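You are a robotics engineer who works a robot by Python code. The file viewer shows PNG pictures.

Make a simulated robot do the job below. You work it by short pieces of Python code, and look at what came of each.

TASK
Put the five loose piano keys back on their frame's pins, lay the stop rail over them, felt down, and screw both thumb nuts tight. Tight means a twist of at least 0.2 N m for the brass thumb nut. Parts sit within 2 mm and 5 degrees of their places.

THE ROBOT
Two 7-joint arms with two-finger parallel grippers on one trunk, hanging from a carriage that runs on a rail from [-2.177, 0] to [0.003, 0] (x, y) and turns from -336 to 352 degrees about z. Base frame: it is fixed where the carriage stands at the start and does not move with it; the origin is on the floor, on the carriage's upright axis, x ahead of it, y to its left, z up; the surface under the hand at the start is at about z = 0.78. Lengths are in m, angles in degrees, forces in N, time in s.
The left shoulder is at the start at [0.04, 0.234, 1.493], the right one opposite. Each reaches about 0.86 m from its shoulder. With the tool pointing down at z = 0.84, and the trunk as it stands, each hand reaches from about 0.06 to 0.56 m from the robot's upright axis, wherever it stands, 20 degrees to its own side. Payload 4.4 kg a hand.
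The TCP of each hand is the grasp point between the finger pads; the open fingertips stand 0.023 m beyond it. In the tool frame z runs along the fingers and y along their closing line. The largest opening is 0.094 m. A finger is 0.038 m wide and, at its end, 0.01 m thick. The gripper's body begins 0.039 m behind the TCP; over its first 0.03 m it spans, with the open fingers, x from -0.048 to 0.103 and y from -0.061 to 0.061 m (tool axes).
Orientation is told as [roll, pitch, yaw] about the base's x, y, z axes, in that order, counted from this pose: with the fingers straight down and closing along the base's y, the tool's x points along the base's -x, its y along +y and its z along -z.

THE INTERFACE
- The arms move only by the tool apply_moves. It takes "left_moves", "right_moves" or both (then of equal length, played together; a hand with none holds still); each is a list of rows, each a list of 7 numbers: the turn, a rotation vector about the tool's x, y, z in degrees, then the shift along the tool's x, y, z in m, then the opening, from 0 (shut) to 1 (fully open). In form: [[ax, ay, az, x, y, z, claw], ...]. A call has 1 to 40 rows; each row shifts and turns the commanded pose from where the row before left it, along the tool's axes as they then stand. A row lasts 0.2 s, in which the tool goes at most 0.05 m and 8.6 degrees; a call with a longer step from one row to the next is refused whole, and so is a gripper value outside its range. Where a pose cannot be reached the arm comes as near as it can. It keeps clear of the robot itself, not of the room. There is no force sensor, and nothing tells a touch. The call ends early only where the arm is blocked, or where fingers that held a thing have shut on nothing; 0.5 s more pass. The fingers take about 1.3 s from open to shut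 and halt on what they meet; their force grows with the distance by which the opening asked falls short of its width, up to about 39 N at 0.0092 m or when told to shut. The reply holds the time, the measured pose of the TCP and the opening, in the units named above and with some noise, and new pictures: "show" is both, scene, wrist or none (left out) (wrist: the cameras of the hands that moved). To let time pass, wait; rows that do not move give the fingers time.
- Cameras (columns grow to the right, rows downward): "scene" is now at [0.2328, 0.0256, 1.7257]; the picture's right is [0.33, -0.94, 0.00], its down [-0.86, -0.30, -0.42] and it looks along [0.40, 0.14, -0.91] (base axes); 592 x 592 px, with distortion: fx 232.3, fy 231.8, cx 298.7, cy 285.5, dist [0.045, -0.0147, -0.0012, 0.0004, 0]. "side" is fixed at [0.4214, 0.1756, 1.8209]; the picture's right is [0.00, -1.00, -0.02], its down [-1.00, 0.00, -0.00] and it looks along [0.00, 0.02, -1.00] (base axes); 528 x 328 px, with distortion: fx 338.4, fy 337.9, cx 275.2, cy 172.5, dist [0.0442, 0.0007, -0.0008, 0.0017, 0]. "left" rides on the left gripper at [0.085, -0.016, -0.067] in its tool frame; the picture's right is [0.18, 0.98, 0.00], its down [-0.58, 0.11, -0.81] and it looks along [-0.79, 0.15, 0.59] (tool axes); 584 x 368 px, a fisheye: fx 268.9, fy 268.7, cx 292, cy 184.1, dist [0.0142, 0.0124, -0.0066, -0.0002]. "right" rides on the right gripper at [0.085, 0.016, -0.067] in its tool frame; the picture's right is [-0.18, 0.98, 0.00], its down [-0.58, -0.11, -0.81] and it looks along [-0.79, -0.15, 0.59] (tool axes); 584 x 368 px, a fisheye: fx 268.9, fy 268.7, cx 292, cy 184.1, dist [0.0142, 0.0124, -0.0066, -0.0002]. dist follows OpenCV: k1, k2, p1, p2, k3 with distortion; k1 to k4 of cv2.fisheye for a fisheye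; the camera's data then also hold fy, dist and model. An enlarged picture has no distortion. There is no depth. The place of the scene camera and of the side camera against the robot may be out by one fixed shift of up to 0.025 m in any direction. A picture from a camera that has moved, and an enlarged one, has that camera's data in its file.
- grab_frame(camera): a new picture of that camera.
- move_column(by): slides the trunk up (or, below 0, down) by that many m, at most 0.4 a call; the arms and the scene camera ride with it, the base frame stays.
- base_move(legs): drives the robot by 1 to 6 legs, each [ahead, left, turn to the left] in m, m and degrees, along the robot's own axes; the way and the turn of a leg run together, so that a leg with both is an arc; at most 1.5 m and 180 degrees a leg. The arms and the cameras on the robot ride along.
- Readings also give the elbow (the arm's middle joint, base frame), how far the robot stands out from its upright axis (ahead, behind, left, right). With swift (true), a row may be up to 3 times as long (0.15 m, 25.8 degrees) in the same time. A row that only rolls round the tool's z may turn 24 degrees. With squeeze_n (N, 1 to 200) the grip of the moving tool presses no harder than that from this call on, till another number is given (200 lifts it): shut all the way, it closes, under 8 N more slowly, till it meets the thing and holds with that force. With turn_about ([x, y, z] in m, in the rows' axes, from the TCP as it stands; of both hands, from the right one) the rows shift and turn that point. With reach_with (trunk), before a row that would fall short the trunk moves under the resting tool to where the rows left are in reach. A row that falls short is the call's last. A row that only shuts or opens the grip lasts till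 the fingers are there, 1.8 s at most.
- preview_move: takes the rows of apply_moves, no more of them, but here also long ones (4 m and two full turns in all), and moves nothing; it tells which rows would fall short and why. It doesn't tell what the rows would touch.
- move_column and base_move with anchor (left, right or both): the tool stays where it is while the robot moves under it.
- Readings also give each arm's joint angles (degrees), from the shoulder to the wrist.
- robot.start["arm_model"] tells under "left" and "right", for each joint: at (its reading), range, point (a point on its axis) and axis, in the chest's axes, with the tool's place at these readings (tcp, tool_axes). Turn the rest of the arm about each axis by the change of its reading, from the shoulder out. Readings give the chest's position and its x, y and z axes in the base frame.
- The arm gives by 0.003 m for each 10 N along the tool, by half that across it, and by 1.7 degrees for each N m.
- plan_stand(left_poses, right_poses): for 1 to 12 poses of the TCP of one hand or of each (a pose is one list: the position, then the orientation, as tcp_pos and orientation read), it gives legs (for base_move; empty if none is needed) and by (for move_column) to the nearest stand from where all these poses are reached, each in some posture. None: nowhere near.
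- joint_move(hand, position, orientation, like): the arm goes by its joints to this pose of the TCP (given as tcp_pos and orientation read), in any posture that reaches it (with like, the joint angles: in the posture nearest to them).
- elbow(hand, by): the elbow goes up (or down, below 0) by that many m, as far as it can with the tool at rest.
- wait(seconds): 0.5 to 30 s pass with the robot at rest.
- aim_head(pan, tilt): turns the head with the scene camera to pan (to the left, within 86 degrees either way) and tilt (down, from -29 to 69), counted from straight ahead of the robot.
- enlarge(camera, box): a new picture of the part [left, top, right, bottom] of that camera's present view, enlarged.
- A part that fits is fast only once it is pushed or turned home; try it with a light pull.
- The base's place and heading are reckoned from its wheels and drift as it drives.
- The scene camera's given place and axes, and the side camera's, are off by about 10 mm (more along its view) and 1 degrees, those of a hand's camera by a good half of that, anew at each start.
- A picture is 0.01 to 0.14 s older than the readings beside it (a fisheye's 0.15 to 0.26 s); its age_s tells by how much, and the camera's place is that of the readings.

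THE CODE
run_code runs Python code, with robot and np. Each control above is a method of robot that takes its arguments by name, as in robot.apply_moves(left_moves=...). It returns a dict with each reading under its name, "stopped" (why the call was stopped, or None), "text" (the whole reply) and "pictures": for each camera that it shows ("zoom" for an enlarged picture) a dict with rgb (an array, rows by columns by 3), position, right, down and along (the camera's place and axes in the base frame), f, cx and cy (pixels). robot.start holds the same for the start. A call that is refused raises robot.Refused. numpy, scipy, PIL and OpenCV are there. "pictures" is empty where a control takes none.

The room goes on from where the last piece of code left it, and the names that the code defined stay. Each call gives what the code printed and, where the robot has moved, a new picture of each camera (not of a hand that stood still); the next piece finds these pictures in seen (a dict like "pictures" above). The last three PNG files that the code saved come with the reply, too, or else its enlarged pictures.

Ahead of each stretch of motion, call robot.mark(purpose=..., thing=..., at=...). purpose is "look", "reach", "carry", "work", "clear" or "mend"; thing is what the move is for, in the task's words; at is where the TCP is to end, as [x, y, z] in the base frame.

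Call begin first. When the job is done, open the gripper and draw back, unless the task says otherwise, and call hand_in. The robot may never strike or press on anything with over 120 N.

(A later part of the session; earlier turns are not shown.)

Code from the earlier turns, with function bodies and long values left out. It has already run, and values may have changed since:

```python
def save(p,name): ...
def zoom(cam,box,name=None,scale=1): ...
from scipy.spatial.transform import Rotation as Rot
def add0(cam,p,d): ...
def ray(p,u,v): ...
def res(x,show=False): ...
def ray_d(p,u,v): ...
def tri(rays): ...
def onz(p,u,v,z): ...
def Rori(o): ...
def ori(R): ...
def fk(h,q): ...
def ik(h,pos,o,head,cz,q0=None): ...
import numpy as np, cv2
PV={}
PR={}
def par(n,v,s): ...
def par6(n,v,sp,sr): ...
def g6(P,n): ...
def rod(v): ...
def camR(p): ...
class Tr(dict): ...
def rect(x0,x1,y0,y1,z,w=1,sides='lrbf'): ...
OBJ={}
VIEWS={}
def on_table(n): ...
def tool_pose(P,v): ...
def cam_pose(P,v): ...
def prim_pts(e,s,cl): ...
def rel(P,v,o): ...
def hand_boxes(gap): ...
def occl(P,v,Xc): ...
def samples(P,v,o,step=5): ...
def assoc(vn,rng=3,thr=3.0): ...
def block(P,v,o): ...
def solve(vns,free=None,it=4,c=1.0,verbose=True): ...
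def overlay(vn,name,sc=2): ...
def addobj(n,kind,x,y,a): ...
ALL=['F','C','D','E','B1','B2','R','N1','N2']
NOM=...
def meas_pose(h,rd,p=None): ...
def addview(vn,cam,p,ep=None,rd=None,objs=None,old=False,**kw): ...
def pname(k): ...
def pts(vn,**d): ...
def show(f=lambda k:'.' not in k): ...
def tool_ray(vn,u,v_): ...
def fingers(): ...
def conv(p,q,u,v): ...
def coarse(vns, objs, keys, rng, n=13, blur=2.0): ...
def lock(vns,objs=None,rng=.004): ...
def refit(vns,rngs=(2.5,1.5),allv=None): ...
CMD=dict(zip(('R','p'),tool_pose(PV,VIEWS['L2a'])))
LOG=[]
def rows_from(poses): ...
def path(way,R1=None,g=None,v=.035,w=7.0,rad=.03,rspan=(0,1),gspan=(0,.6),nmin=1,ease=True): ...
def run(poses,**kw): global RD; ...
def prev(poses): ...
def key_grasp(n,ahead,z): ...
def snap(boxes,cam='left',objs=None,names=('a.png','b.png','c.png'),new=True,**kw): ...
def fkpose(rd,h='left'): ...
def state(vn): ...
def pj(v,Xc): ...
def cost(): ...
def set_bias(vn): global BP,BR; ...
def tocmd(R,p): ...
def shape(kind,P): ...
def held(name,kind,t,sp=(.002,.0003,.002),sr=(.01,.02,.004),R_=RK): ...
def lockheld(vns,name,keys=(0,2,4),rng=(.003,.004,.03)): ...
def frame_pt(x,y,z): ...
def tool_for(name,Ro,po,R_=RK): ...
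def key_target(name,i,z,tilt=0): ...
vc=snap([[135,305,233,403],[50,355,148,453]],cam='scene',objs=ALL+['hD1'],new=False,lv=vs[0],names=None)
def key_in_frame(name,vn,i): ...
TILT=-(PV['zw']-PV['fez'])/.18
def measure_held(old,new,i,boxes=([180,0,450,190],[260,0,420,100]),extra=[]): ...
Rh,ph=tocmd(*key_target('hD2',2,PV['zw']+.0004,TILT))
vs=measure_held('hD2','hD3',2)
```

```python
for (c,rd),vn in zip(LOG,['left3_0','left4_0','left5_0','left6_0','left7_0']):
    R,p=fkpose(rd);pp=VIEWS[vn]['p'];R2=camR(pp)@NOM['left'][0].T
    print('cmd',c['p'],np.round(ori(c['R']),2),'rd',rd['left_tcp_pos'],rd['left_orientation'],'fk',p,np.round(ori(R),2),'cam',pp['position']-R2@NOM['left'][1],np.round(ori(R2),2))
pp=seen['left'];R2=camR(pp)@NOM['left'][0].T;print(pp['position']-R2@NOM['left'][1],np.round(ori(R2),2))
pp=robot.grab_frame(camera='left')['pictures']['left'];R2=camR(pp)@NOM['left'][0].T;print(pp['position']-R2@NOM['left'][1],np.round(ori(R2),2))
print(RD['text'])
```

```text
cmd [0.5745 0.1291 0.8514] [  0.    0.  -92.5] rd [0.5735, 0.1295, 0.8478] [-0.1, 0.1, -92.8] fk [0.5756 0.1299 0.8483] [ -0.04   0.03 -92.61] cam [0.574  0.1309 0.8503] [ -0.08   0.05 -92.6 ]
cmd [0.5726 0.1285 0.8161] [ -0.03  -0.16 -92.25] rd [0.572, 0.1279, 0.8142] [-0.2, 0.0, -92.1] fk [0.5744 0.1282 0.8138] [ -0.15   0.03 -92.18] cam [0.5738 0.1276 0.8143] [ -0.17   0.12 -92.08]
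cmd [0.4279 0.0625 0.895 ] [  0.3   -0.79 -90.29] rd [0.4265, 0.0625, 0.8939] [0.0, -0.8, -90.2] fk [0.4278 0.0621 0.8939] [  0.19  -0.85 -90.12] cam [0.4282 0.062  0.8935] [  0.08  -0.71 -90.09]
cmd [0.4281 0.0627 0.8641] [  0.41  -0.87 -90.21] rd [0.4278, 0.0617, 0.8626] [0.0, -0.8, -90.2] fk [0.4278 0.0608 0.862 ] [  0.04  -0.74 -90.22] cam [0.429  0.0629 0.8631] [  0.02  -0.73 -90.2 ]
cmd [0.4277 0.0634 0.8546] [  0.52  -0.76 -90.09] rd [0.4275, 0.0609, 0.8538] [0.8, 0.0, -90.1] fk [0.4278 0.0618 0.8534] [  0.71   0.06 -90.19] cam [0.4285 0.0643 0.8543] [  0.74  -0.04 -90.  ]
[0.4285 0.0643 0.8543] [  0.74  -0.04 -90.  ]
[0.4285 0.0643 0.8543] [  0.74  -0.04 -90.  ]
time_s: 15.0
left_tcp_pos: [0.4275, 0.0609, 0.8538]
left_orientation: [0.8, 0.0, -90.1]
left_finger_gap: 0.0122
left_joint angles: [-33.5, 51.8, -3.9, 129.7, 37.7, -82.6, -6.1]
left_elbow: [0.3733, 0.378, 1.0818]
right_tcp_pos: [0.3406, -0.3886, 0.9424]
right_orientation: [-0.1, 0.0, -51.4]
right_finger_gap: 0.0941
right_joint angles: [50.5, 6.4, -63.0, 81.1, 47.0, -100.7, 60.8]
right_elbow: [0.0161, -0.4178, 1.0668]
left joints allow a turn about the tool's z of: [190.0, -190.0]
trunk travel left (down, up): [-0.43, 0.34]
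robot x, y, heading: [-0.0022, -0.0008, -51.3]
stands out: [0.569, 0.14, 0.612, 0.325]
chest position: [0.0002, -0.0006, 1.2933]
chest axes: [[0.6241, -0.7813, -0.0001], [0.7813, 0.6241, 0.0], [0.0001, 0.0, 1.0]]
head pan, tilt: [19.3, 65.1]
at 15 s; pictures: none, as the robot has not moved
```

```python
for vn in vs: VIEWS.pop(vn)
vs=measure_held('hD2','hD3',2);print(VIEWS[vs[0]]['p']['age_s'])
show(lambda k:k.startswith(('left','F.','zt')))
```

```text
coarse held [0. 0. 0.]
coarse [0.     0.     0.0013]
left8_0:498/0.12 left8_1:352/0.17
left8_0:491/0.12 left8_1:349/0.17
tool est [0.4284 0.0627 0.8555] [  0.25  -0.43 -90.06] est-cmd mm [ 0.69 -0.73  0.9 ] deg [0.33 0.28 0.04] ep [ 0.37  0.11  1.43 -7.22  9.12 -0.13]
key: hole-pin mm [0.35 0.25 1.25] front [0.32 0.25 1.82] pitch,roll,yaw deg [-0.22  0.08 -0.01] in hand [60.86 -0.08 34.24  5.64  3.69 -0.57]
0.221
zt=779.27(0.62)  F.x=428.14(0.21)  F.y=123.04(0.40)  F.a=-0.24(1.09)  left.0=-7.81(0.18)  left.1=-4.27(0.56)  left.2=-11.92(0.46)  left.3=12.21(0.43)  left.4=2.62(0.93)  left.5=-2.38(0.72)
at 15 s; pictures: a.png
```

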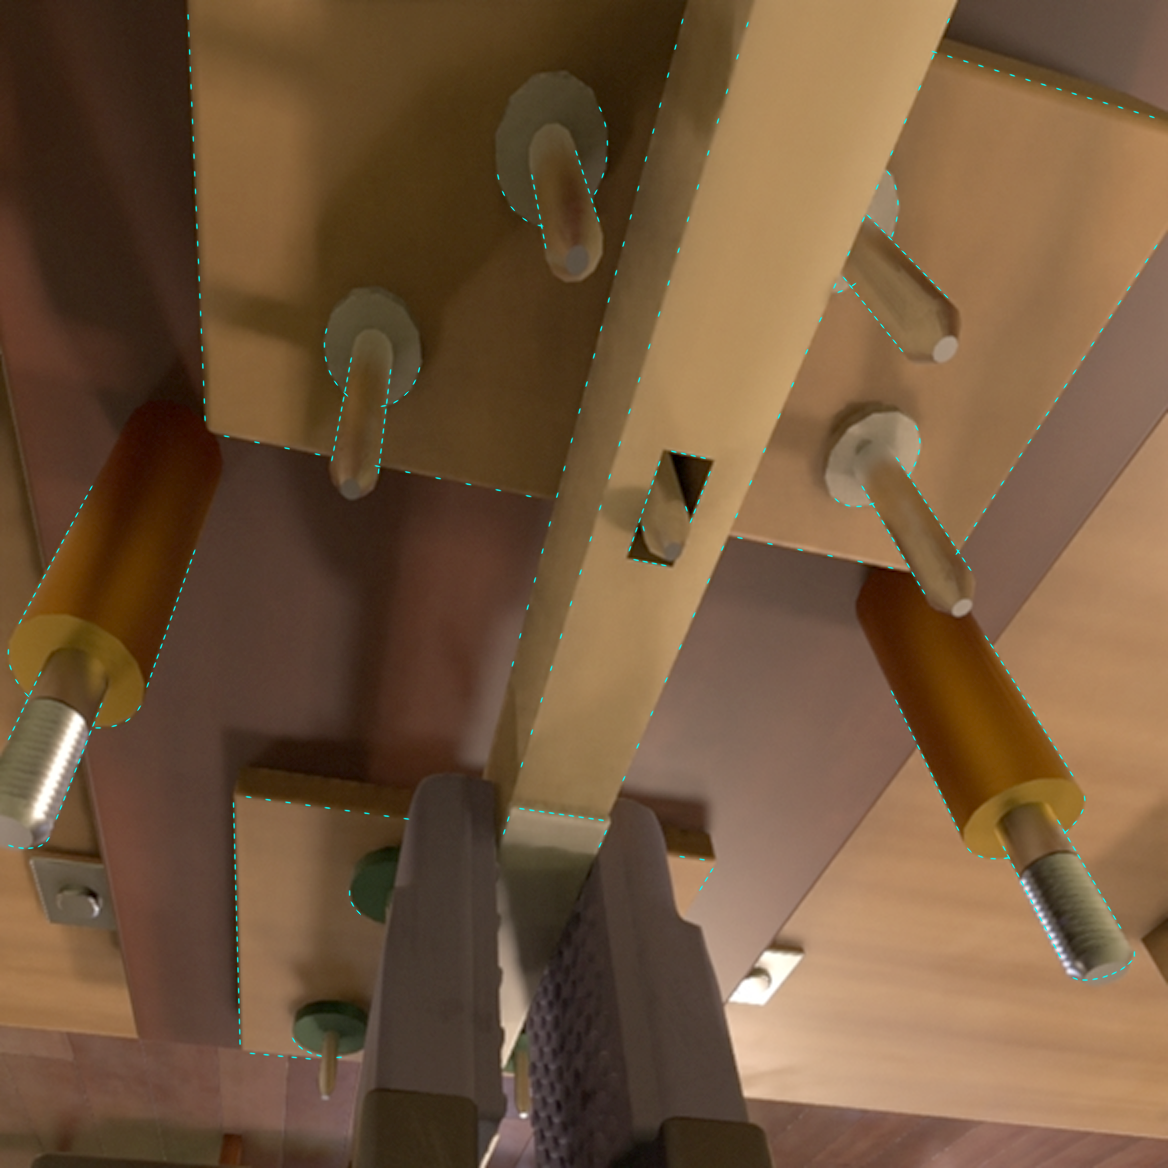

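```python
for vn in vs: VIEWS.pop(vn)
solve(list(VIEWS),it=3,verbose=False);show(lambda k:k.startswith(('left','F.','zt','E.')))
def still(ps,n=1): return ps+[ps[-1]]*n
def release_to(n,ahead,zg,gopen,thing,last,hov=.04,gh=.030,up=.056):
    robot.mark(purpose='clear',thing=last,at=list(map(float,CMD['p']+[0,0,up])))
    run([(CMD['R'],CMD['p'],gopen/.094)])
    Rg,pg=key_grasp(n,ahead,zg);ph=pg+[0,0,hov+.0015];top=CMD['p'][2]+up
    robot.mark(purpose='reach',thing=thing,at=list(map(float,pg)))
    mid=np.array([.53,CMD['p'][1]+(ph[1]-CMD['p'][1])*(.53-CMD['p'][0])/(ph[0]-CMD['p'][0]),top])
    ps=path([[*CMD['p'][:2],top],mid,ph],Rg,g=gh/.094,v=.032,rad=.028,rspan=(.25,1),gspan=(.25,1))
    run(still(ps))
release_to('E',.060,.033,.020,'piano key E','piano key D')
def seated(name,kind,i):
    par6(name,np.zeros(6),.002,.01)
    def f(P,v):
        Rf,pf=OBJ['F'][1](P,v);e=g6(P,name)
        return Rf@rod(e[3:]),pf+Rf@(np.array([(i-2)*P['pit'],P['yb'] if i%2 else 0,P['zw']])+e[:3])
    OBJ[name]=(kind,f);ALL.append(name)
seated('sD','D',2)
vs=snap([[250,0,430,150],[20,90,200,270],[400,20,560,180]],names=None)
lock(vs);refit(vs);set_bias(vs[0])
vc=snap([[135,305,233,403],[65,345,175,455]],cam='scene',new=False,names=None);lock(vc)
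vd=snap([[280,143,368,198]],cam='side',new=False,names=None)
refit(vs+vc+vd,rngs=(3,2,1.5));key_in_frame('sD',vs[0],2)
overlay(vs[0],'a.png');overlay(vs[1],'b.png');overlay(vc[0],'c.png')
```

```text
zt=779.63(0.66)  F.x=428.19(0.24)  F.y=123.13(0.42)  F.a=-0.29(1.15)  E.x=658.60(0.29)  E.y=194.16(0.41)  E.a=5.48(1.17)  left.0=-7.98(0.20)  left.1=-4.24(0.58)  left.2=-11.88(0.48)  left.3=13.18(0.46)  left.4=3.71(0.99)  left.5=-0.83(0.76)
n 1 t 15.8 stopped None | cmd [0.4277 0.0634 0.8546] [  0.52  -0.76 -90.09] | read [0.428, 0.0619, 0.8523] [0.7, -0.5, -89.9] gap 0.0202 
  q [-34.0, 51.7, -3.5, 129.5, 37.9, -81.7, -6.3] elbow [0.37, 0.383, 1.0784] chest [0.0003, -0.0005, 1.2932]
n 13 t 18.6 stopped None | cmd [0.6589 0.1342 0.8541] [  0.     0.   -89.69] | read [0.6589, 0.1343, 0.8523] [-0.1, -0.3, -89.6] gap 0.0302 
  q [-23.9, 63.1, 5.4, 92.4, 63.6, -71.8, -38.5] elbow [0.4455, 0.3577, 1.1283] chest [0.0004, -0.0006, 1.2934]
coarse [-0.0027 -0.0007  0.002 ]
left9_0:311/0.12 left9_1:310/0.24 left9_2:269/0.10
left9_0:307/0.11 left9_1:308/0.16 left9_2:252/0.09
tool est [0.6575 0.1338 0.8537] [ -0.07  -0.28 -89.81] est-cmd mm [-1.47 -0.41 -0.43] deg [-0.28  0.07 -0.12] ep [-1.99 -1.28  1.02 -0.11  0.39 -4.68]
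coarse [-0.0007 -0.0007 -0.0007]
scene9_0:604/0.40 scene9_1:465/0.35
left9_0:307/0.11 left9_1:306/0.22 left9_2:250/0.08 scene9_0:595/0.11 scene9_1:460/0.12 side9_0:485/0.12
key: hole-pin mm [0.14 0.61 0.06] front [ 0.04  0.61 -0.01] pitch,roll,yaw deg [ 0.03  0.79 -0.04] in hand [ 0.14  0.61  0.06  0.5  13.85 -0.62]
at 19 s; pictures: scene, left, side, a.png, b.png, c.png
```

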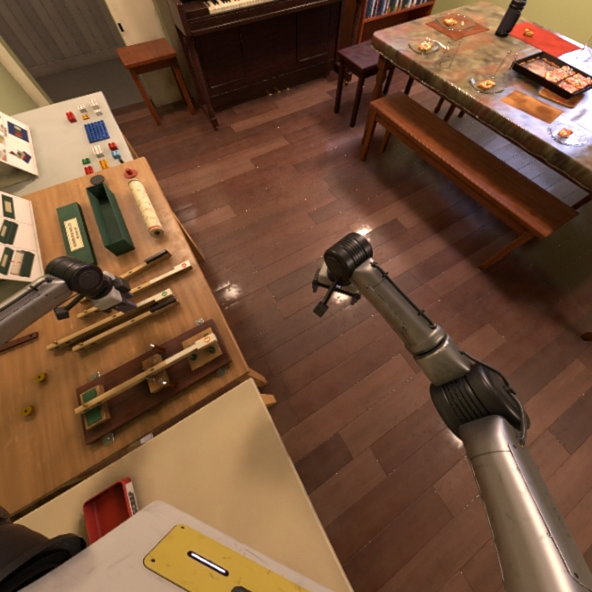

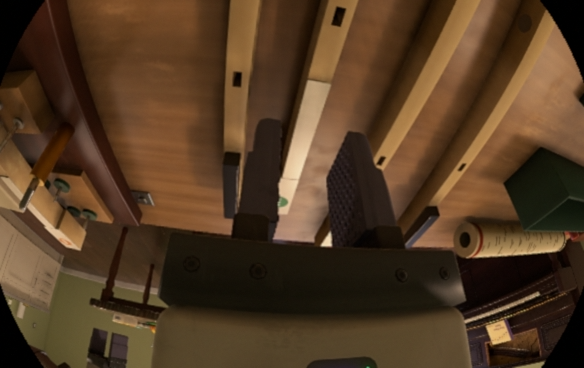

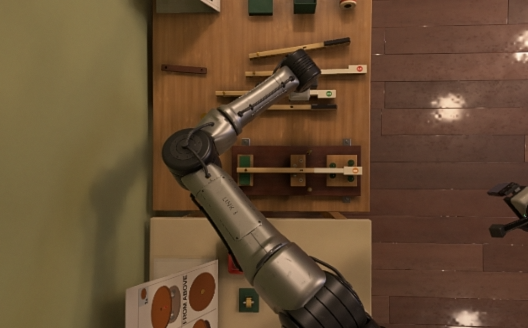

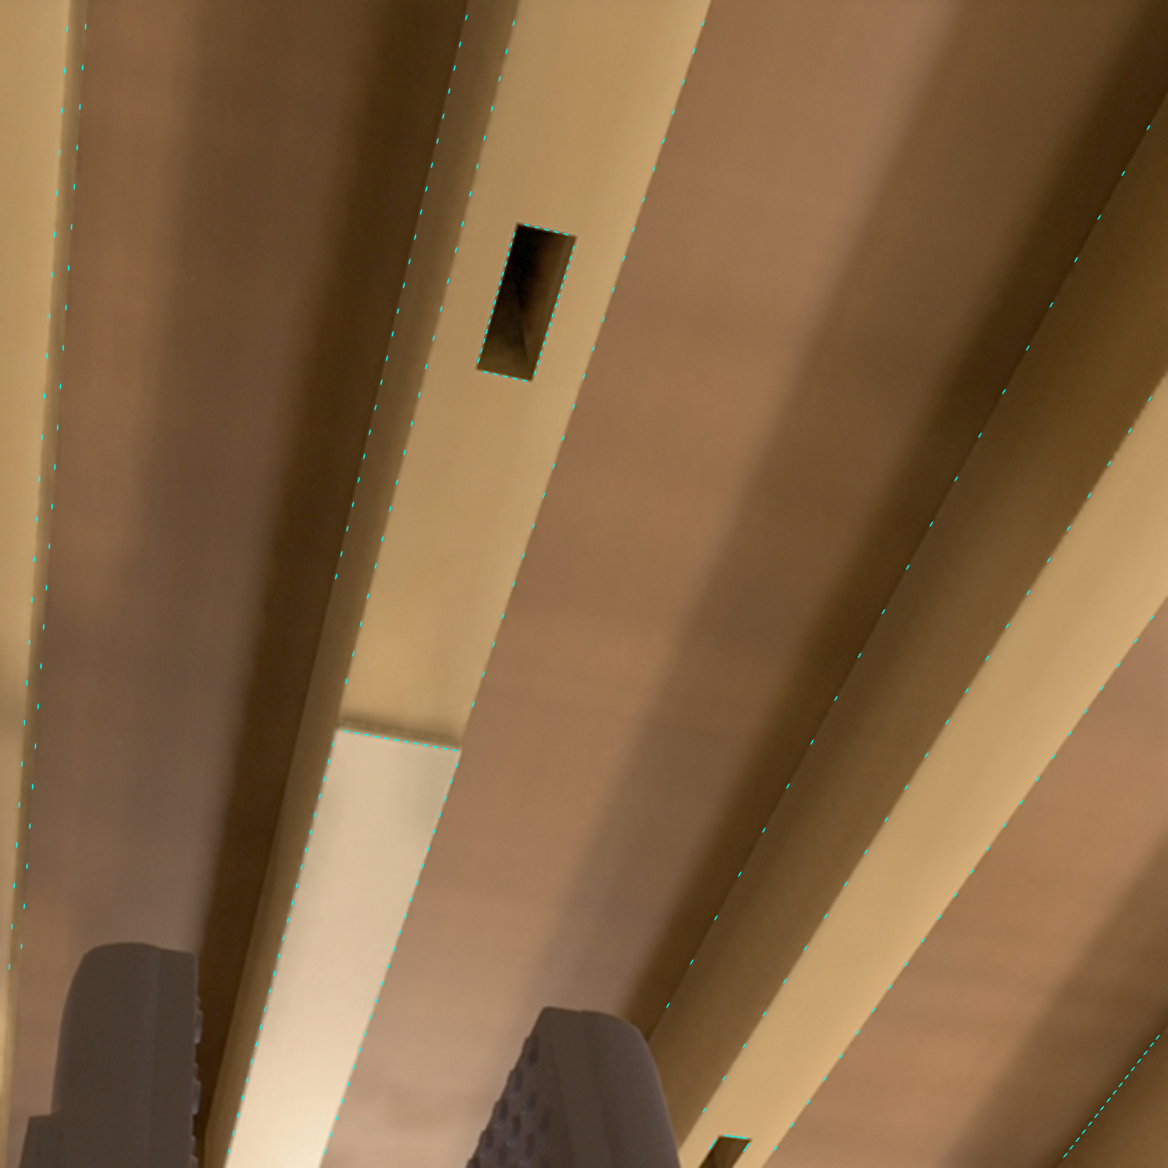

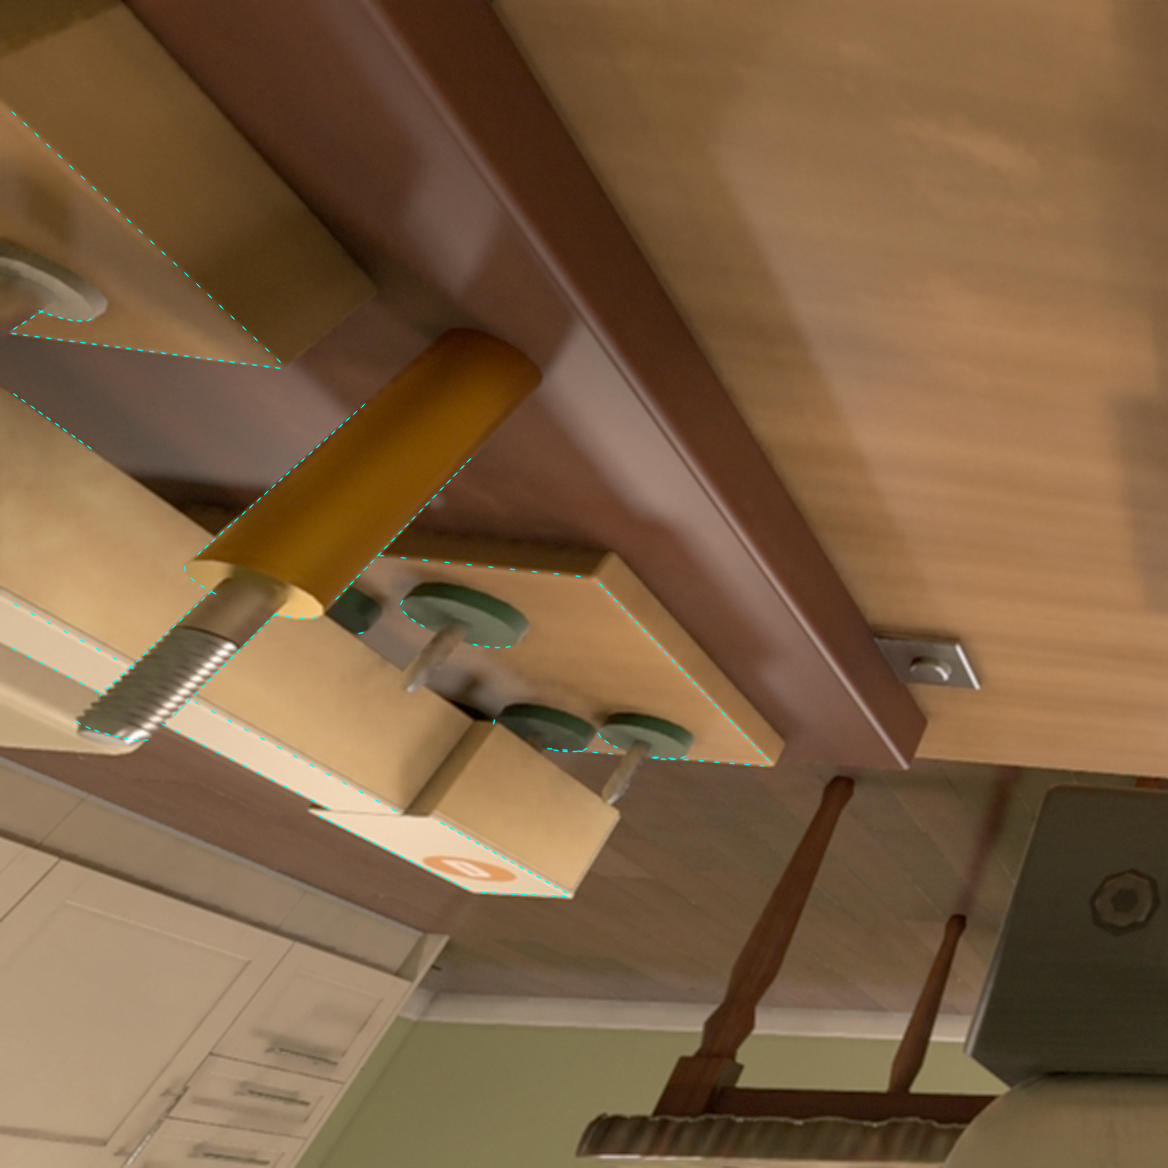

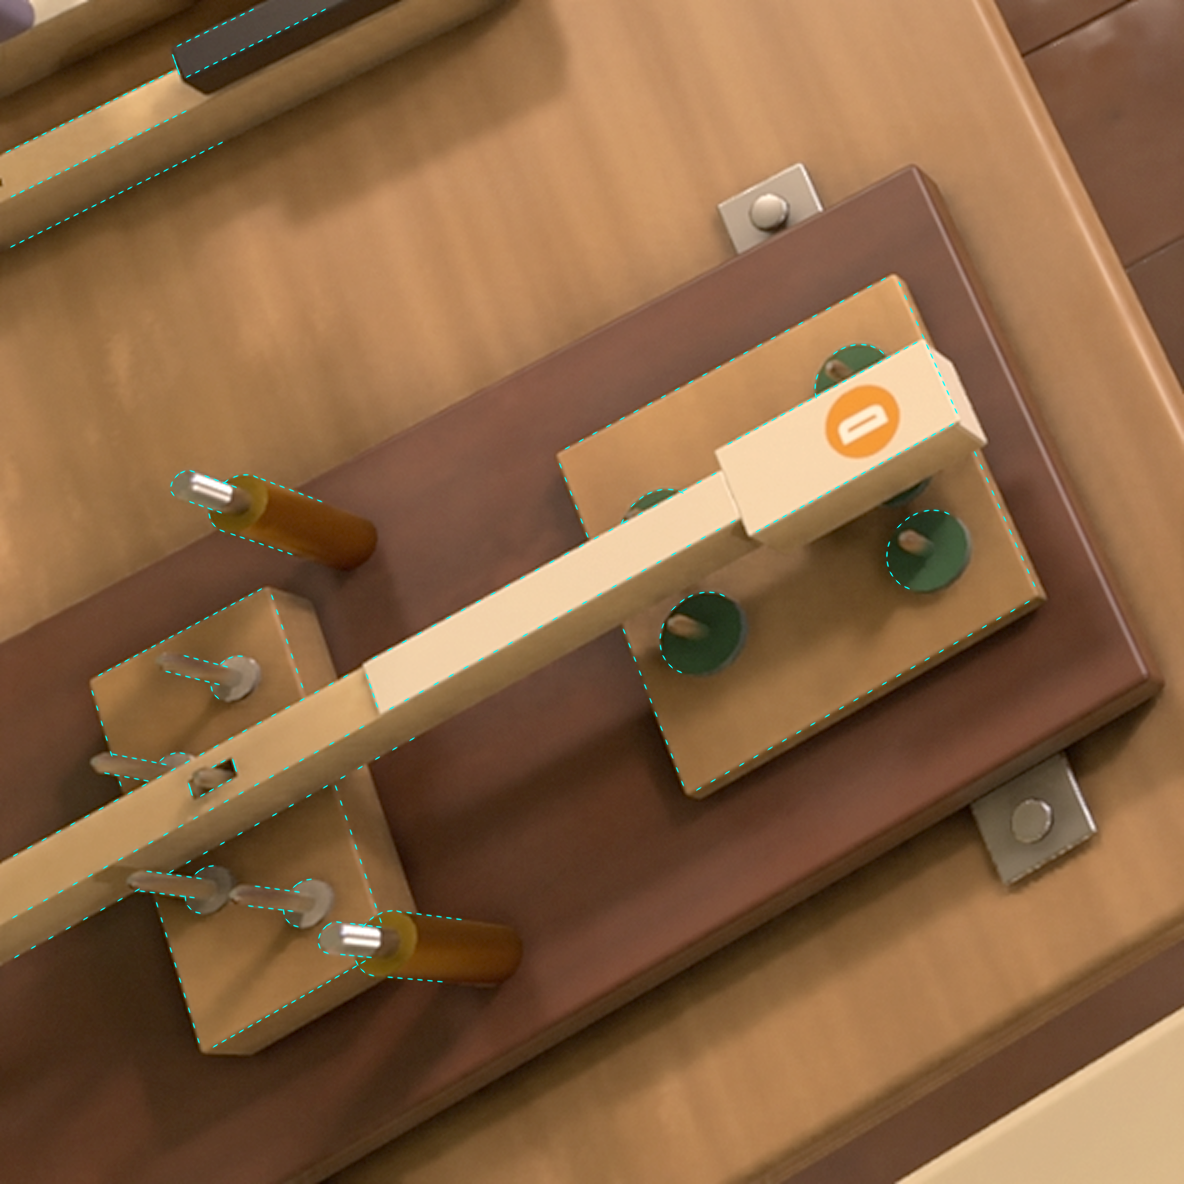

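```python
TILT=0.0
for k in PR:
    if k.startswith('epl'): PR[k]=(0,.0009 if int(k[-1])<3 else .003)
_addview=addview
def addview(vn,cam,p,*a,**kw):
    v=_addview(vn,cam,p,*a,**kw)
    if cam=='left':
        for i in range(6): PR[f"ep{v['ep']}.{i}"]=(0,.0009 if i<3 else .003)
    return v
def grip_key(n,ahead,zg,thing,gpre=.022):
    Rg,pg=key_grasp(n,ahead,zg);Rc_,pc_=tocmd(Rg,pg)
    robot.mark(purpose='reach',thing=thing,at=list(map(float,pg)))
    run(path([pc_],Rc_,g=gpre/.094,v=.015)+[(Rc_,pc_,0.0)])
    ALL.remove(n);h='h'+n+'0';held(h,n[0],[ahead,0,zg])
    vs=snap([[250,0,430,150],[60,80,220,260],[400,20,560,180]],objs=ALL+[h],names=None)
    lockheld(vs,h);lock(vs);refit(vs);state(vs[0]);print('in hand',g6(PV,h)*1e3);overlay(vs[0],'a.png');return vs
def carry_key(n,i,thing,zh=.077,lift=.108):
    Rh,ph=key_target('h'+n+'0',i,zh);top=CMD['p'][2]+lift
    ps=path([[*CMD['p'][:2],top],[*ph[:2],top],ph],Rh,v=.030,rad=.028,rspan=(.2,.8))
    robot.mark(purpose='carry',thing=thing,at=list(map(float,key_target('h'+n+'0',i,PV['zw'])[1])))
    # clearance over the post
    zb=[p[2]-PV['h'+n+'0.2']-PV['zt'] for R,p,g in path([[*CMD['p'][:2],top],[*ph[:2],top],ph],Rh,v=.002,rad=.028) if abs(p[0]-PV['F.x']-.054)<.014]
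    print('min key bottom over post',min(zb));assert min(zb)>.099
    run(still(ps))
def hover_check(n,i):
    global vs
    new='h'+n+'1';vs=measure_held('h'+n+'0',new,i)
    vc=snap([[135,305,233,403],[50,355,148,453]],cam='scene',objs=ALL+[new],new=False,lv=vs[0],names=None)
    lock(vc);refit(vs+vc);set_bias(vs[0]);key_in_frame(new,vs[0],i);overlay(vs[0],'a.png');overlay(vc[0],'b.png')
vs=grip_key('E',.060,.033,'piano key E')
assert .011<RD['left_finger_gap']<.0135
carry_key('E',4,'piano key E',lift=.112);hover_check('E',4)
```

```text
n 6 t 20.7 stopped None | cmd [0.6612 0.1345 0.8128] [  0.07   0.28 -89.49] | read [0.6603, 0.133, 0.8116] [0.2, 0.2, -89.6] gap 0.0124 
  q [-18.1, 59.4, -0.8, 86.3, 60.1, -69.4, -41.0] elbow [0.4406, 0.3407, 1.1029] chest [0.0003, -0.0006, 1.2934]
coarse held [-0.001  -0.0007  0.    ]
coarse [ 0.0013  0.0007 -0.0013]
left10_0:197/0.13 left10_1:103/0.28 left10_2:241/0.07
left10_0:194/0.11 left10_1:103/0.20 left10_2:229/0.06
tool est [0.6619 0.1347 0.811 ] [  0.19   0.14 -89.51] est-cmd mm [ 0.69  0.18 -1.73] deg [-0.13 -0.12 -0.02] ep [ 0.97  0.39 -0.95 -0.12 -0.24  1.04]
in hand [59.2898 -0.2123 32.2318  7.9859  5.2811 -3.188 ]
min key bottom over post 0.11178812114504655
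n 15 t 23.9 stopped None | cmd [0.4566 0.0637 0.8888] [  0.46  -0.3  -90.19] | read [0.456, 0.063, 0.8897] [0.3, -0.5, -90.4] gap 0.0123 
  q [-34.3, 57.5, 1.9, 130.8, 45.8, -82.6, -6.2] elbow [0.4036, 0.3772, 1.109] chest [-0.0008, -0.0002, 1.2954]
coarse held [0. 0. 0.]
coarse [0.0007 0.     0.0007]
left11_0:504/0.16 left11_1:350/0.19
left11_0:493/0.13 left11_1:347/0.17
tool est [0.457  0.064  0.8907] [  0.21  -0.43 -90.42] est-cmd mm [0.36 0.31 1.83] deg [-0.13  0.25 -0.23] ep [ 0.5   0.27  1.07  0.56  1.43 -0.42]
key: hole-pin mm [ 0.58  0.12 38.6 ] front [-0.39  0.13 39.6 ] pitch,roll,yaw deg [-0.39  0.29 -0.38] in hand [59.19 -0.15 32.25  8.67  0.72 -0.63]
coarse [ 0.      0.     -0.0007]
scene11_0:358/0.27 scene11_1:203/0.22
left11_0:493/0.14 left11_1:347/0.19 scene11_0:357/0.14 scene11_1:188/0.14
tool est [0.4569 0.064  0.8906] [  0.23  -0.45 -90.44] est-cmd mm [0.3  0.3  1.77] deg [-0.15  0.23 -0.25] ep [ 0.45  0.26  1.01  0.3   1.05 -0.83]
key: hole-pin mm [ 0.58  0.16 38.5 ] front [-0.48  0.17 39.09] pitch,roll,yaw deg [-0.23  0.26 -0.41] in hand [59.2  -0.14 32.31  8.48  3.78 -0.46]
at 24 s; pictures: scene, left, side, a.png, b.png
```

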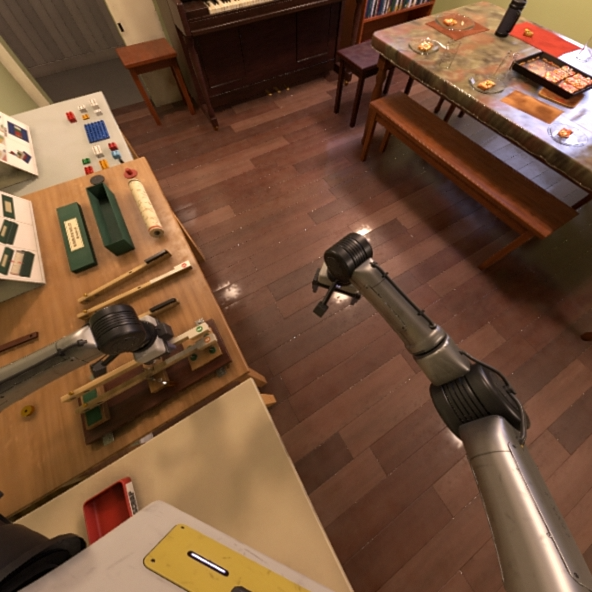

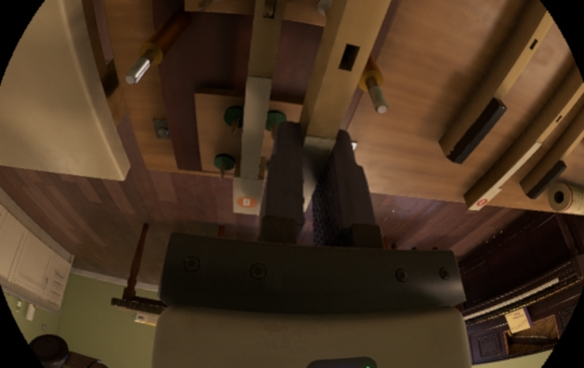

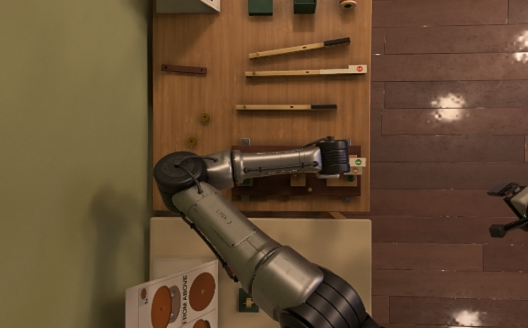

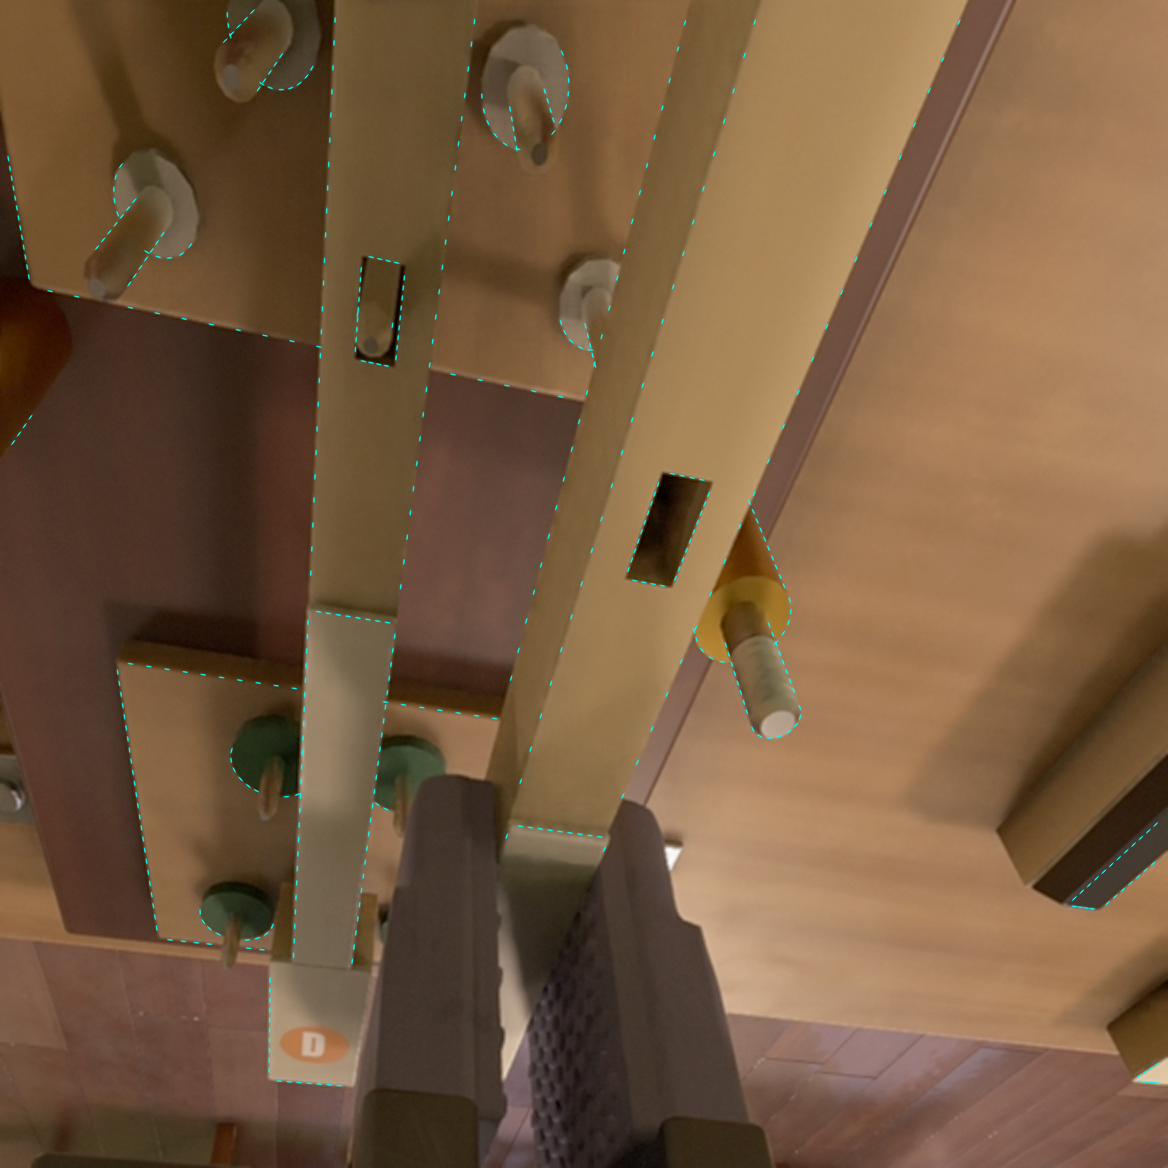

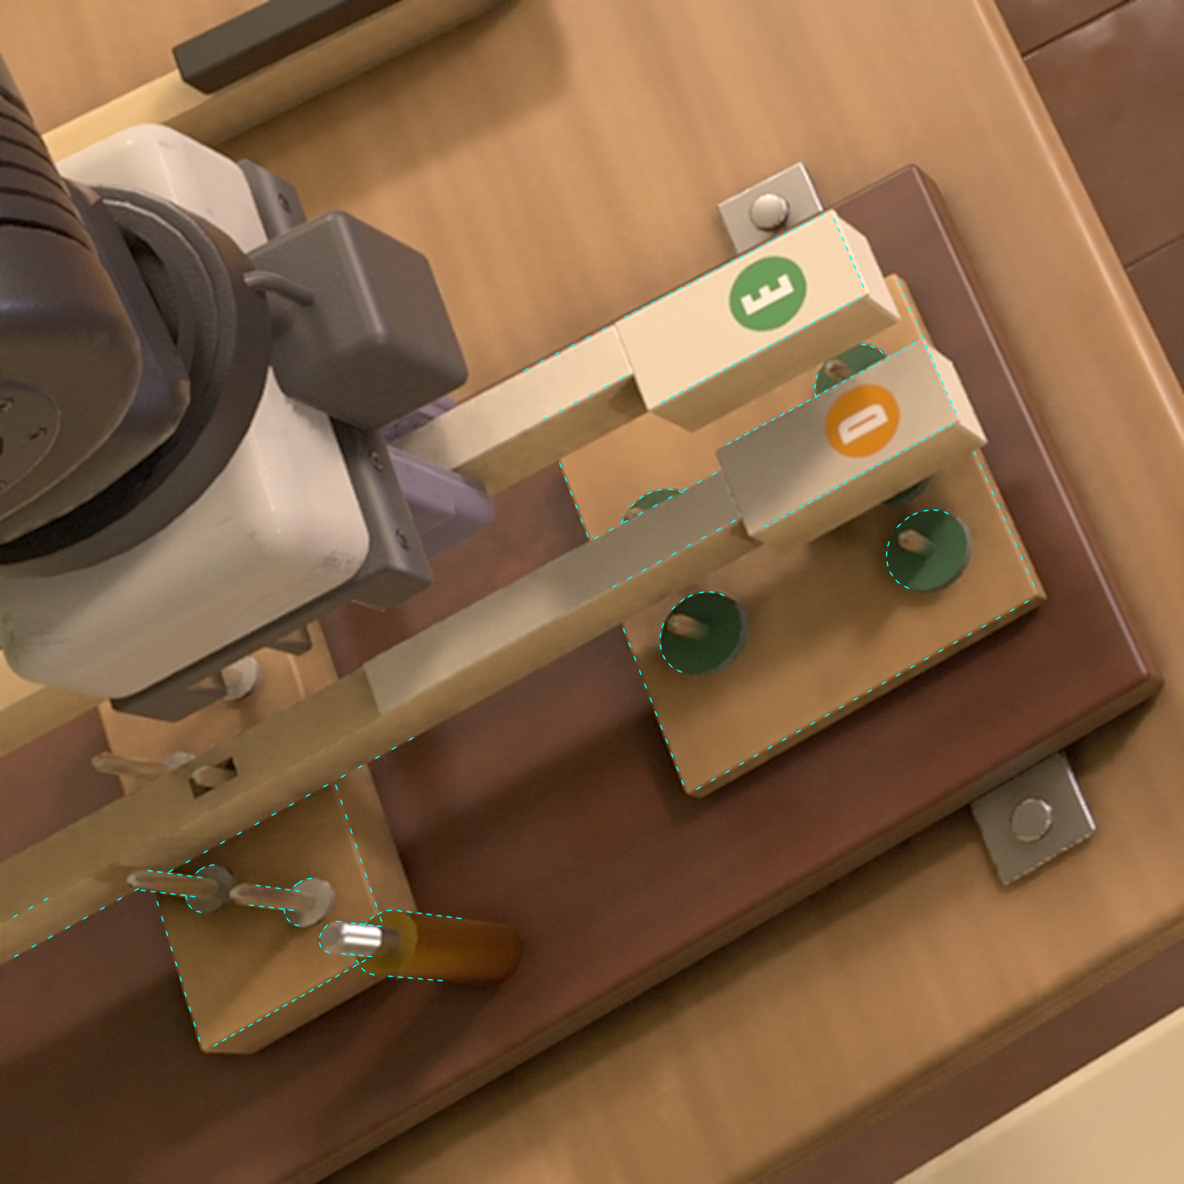

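```python
def lower(name,i,dz,v=.006,dx=0,dyaw=0,first=.4):
    Rf=OBJ['F'][1](PV,None)[0]
    Rh,ph=tocmd(*tool_for(name,Rf@rod([0,0,dyaw]),frame_pt((i-2)*PV['pit']+dx,PV['yb'] if i%2 else 0,PV['zw']+dz)))
    mid=np.r_[ph[:2],CMD['p'][2]+(ph[2]-CMD['p'][2])*first]
    run(still(path([mid,ph],Rh,v=v,rspan=(0,first),rad=.002)))
lower('hE1',4,.026,dyaw=.0015)
vs=measure_held('hE1','hE2',4)
```

```text
n 5 t 25.0 stopped None | cmd [0.4564 0.0634 0.8761] [  0.71  -0.07 -89.69] | read [0.4559, 0.0612, 0.8744] [0.6, -0.1, -89.8] gap 0.0123 
  q [-33.0, 56.4, -0.5, 129.0, 43.8, -82.0, -6.3] elbow [0.3968, 0.3796, 1.1036] chest [-0.0007, -0.0001, 1.2954]
coarse held [0. 0. 0.]
coarse [0.0007 0.0007 0.0013]
left12_0:481/0.14 left12_1:356/0.18
left12_0:472/0.12 left12_1:353/0.17
tool est [0.457  0.0628 0.8759] [  0.54  -0.22 -89.89] est-cmd mm [ 0.54 -0.58 -0.23] deg [-0.15  0.17 -0.2 ] ep [ 0.49  0.58  0.87 -1.97  0.44 -0.49]
key: hole-pin mm [ 0.28 -0.89 24.13] front [ 0.59 -0.89 24.82] pitch,roll,yaw deg [-0.27 -0.07  0.12] in hand [59.17 -0.14 32.21  8.19 -0.92 -0.3 ]
at 25 s; pictures: scene, left, side, a.png
```

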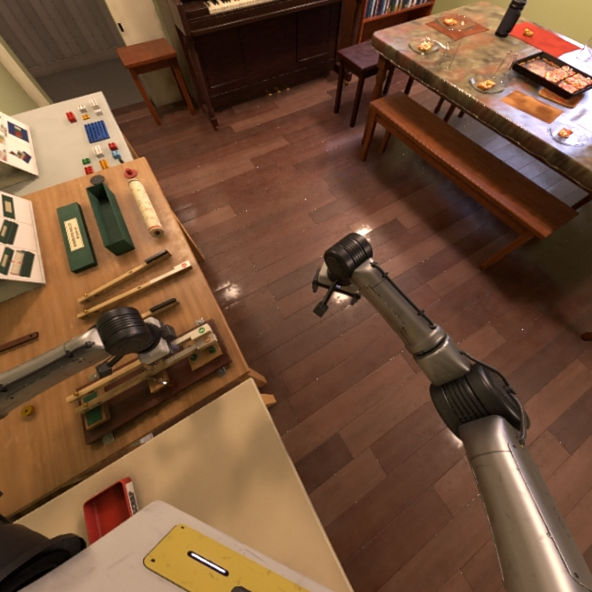

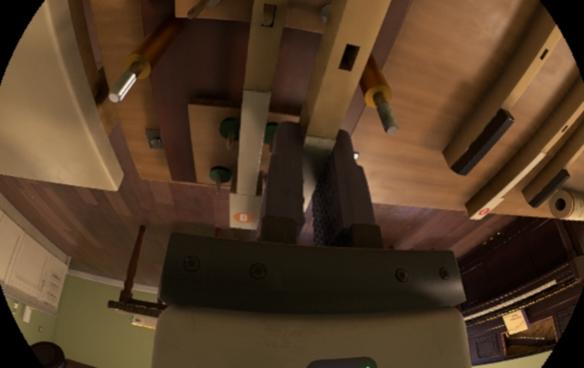

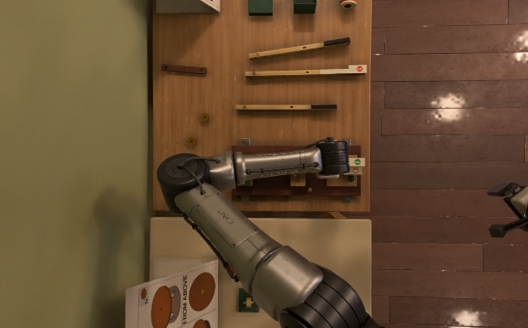

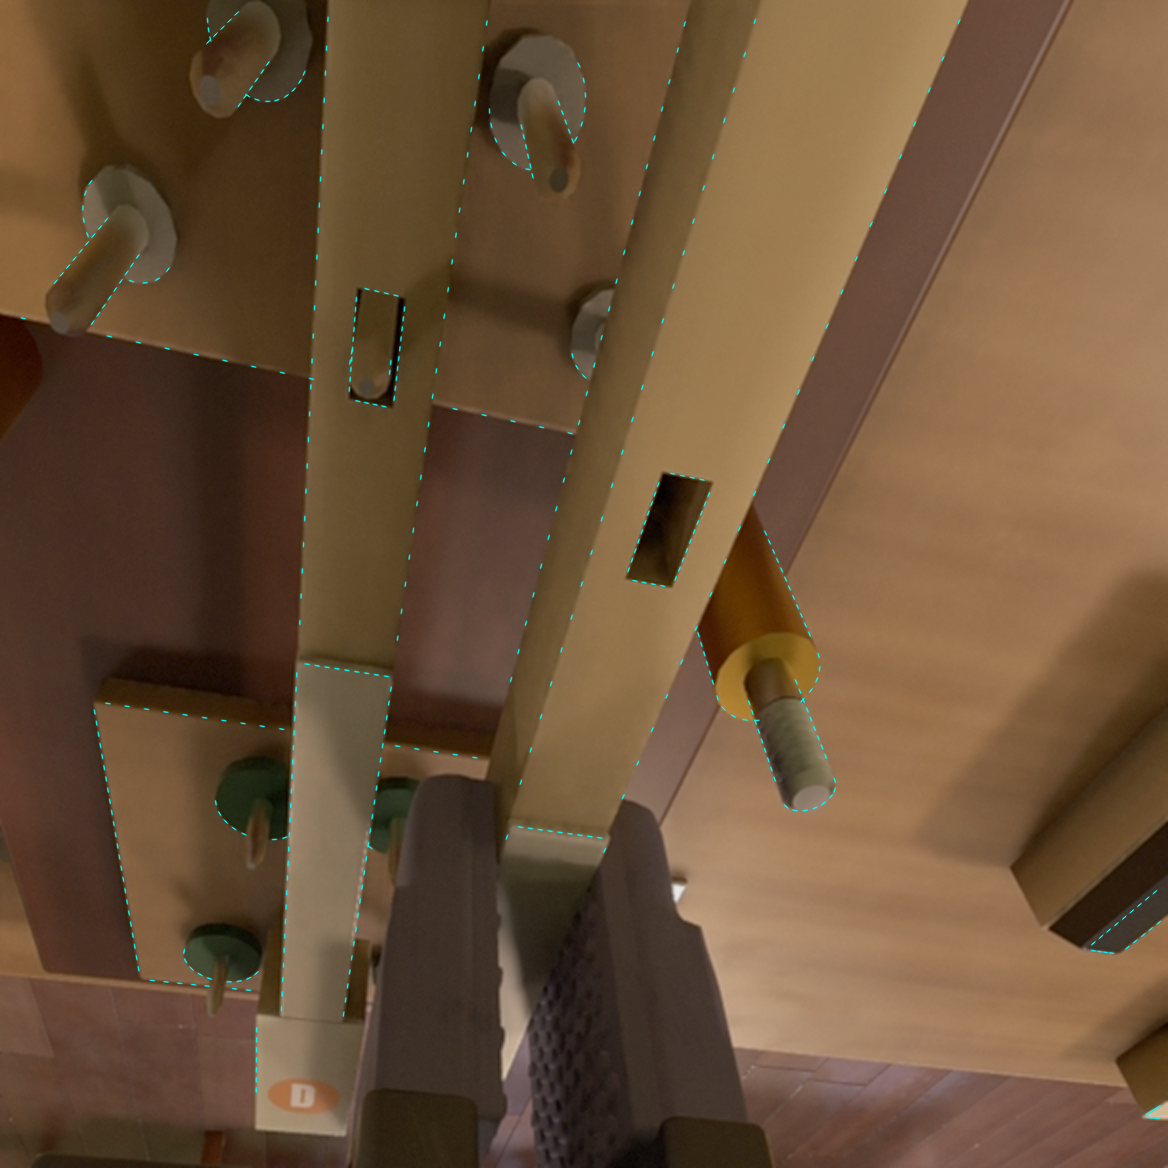

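```python
lower('hE1',4,.0007,first=.3)
vs=measure_held('hE2','hE3',4)
```

```text
n 7 t 26.7 stopped None | cmd [0.456  0.0642 0.8527] [  0.66  -0.03 -89.82] | read [0.4562, 0.0643, 0.8514] [0.6, 0.1, -90.0] gap 0.0123 
  q [-31.7, 54.7, -3.6, 125.8, 41.5, -80.2, -7.6] elbow [0.3907, 0.3776, 1.089] chest [-0.0006, -0.0001, 1.2954]
coarse held [0. 0. 0.]
coarse [0. 0. 0.]
left13_0:482/0.16 left13_1:299/0.17
left13_0:476/0.13 left13_1:299/0.16
tool est [0.4563 0.0639 0.8514] [  0.62   0.02 -90.  ] est-cmd mm [ 0.3  -0.26 -1.35] deg [ 0.05  0.04 -0.19] ep [ 0.27 -0.37 -0.7  -2.36 -0.88 -0.05]
key: hole-pin mm [-0.17  0.27 -0.13] front [-0.49  0.27  0.72] pitch,roll,yaw deg [-0.33 -0.19 -0.12] in hand [59.11 -0.16 32.07  7.66 -6.17  1.73]
at 27 s; pictures: scene, left, side, a.png
```

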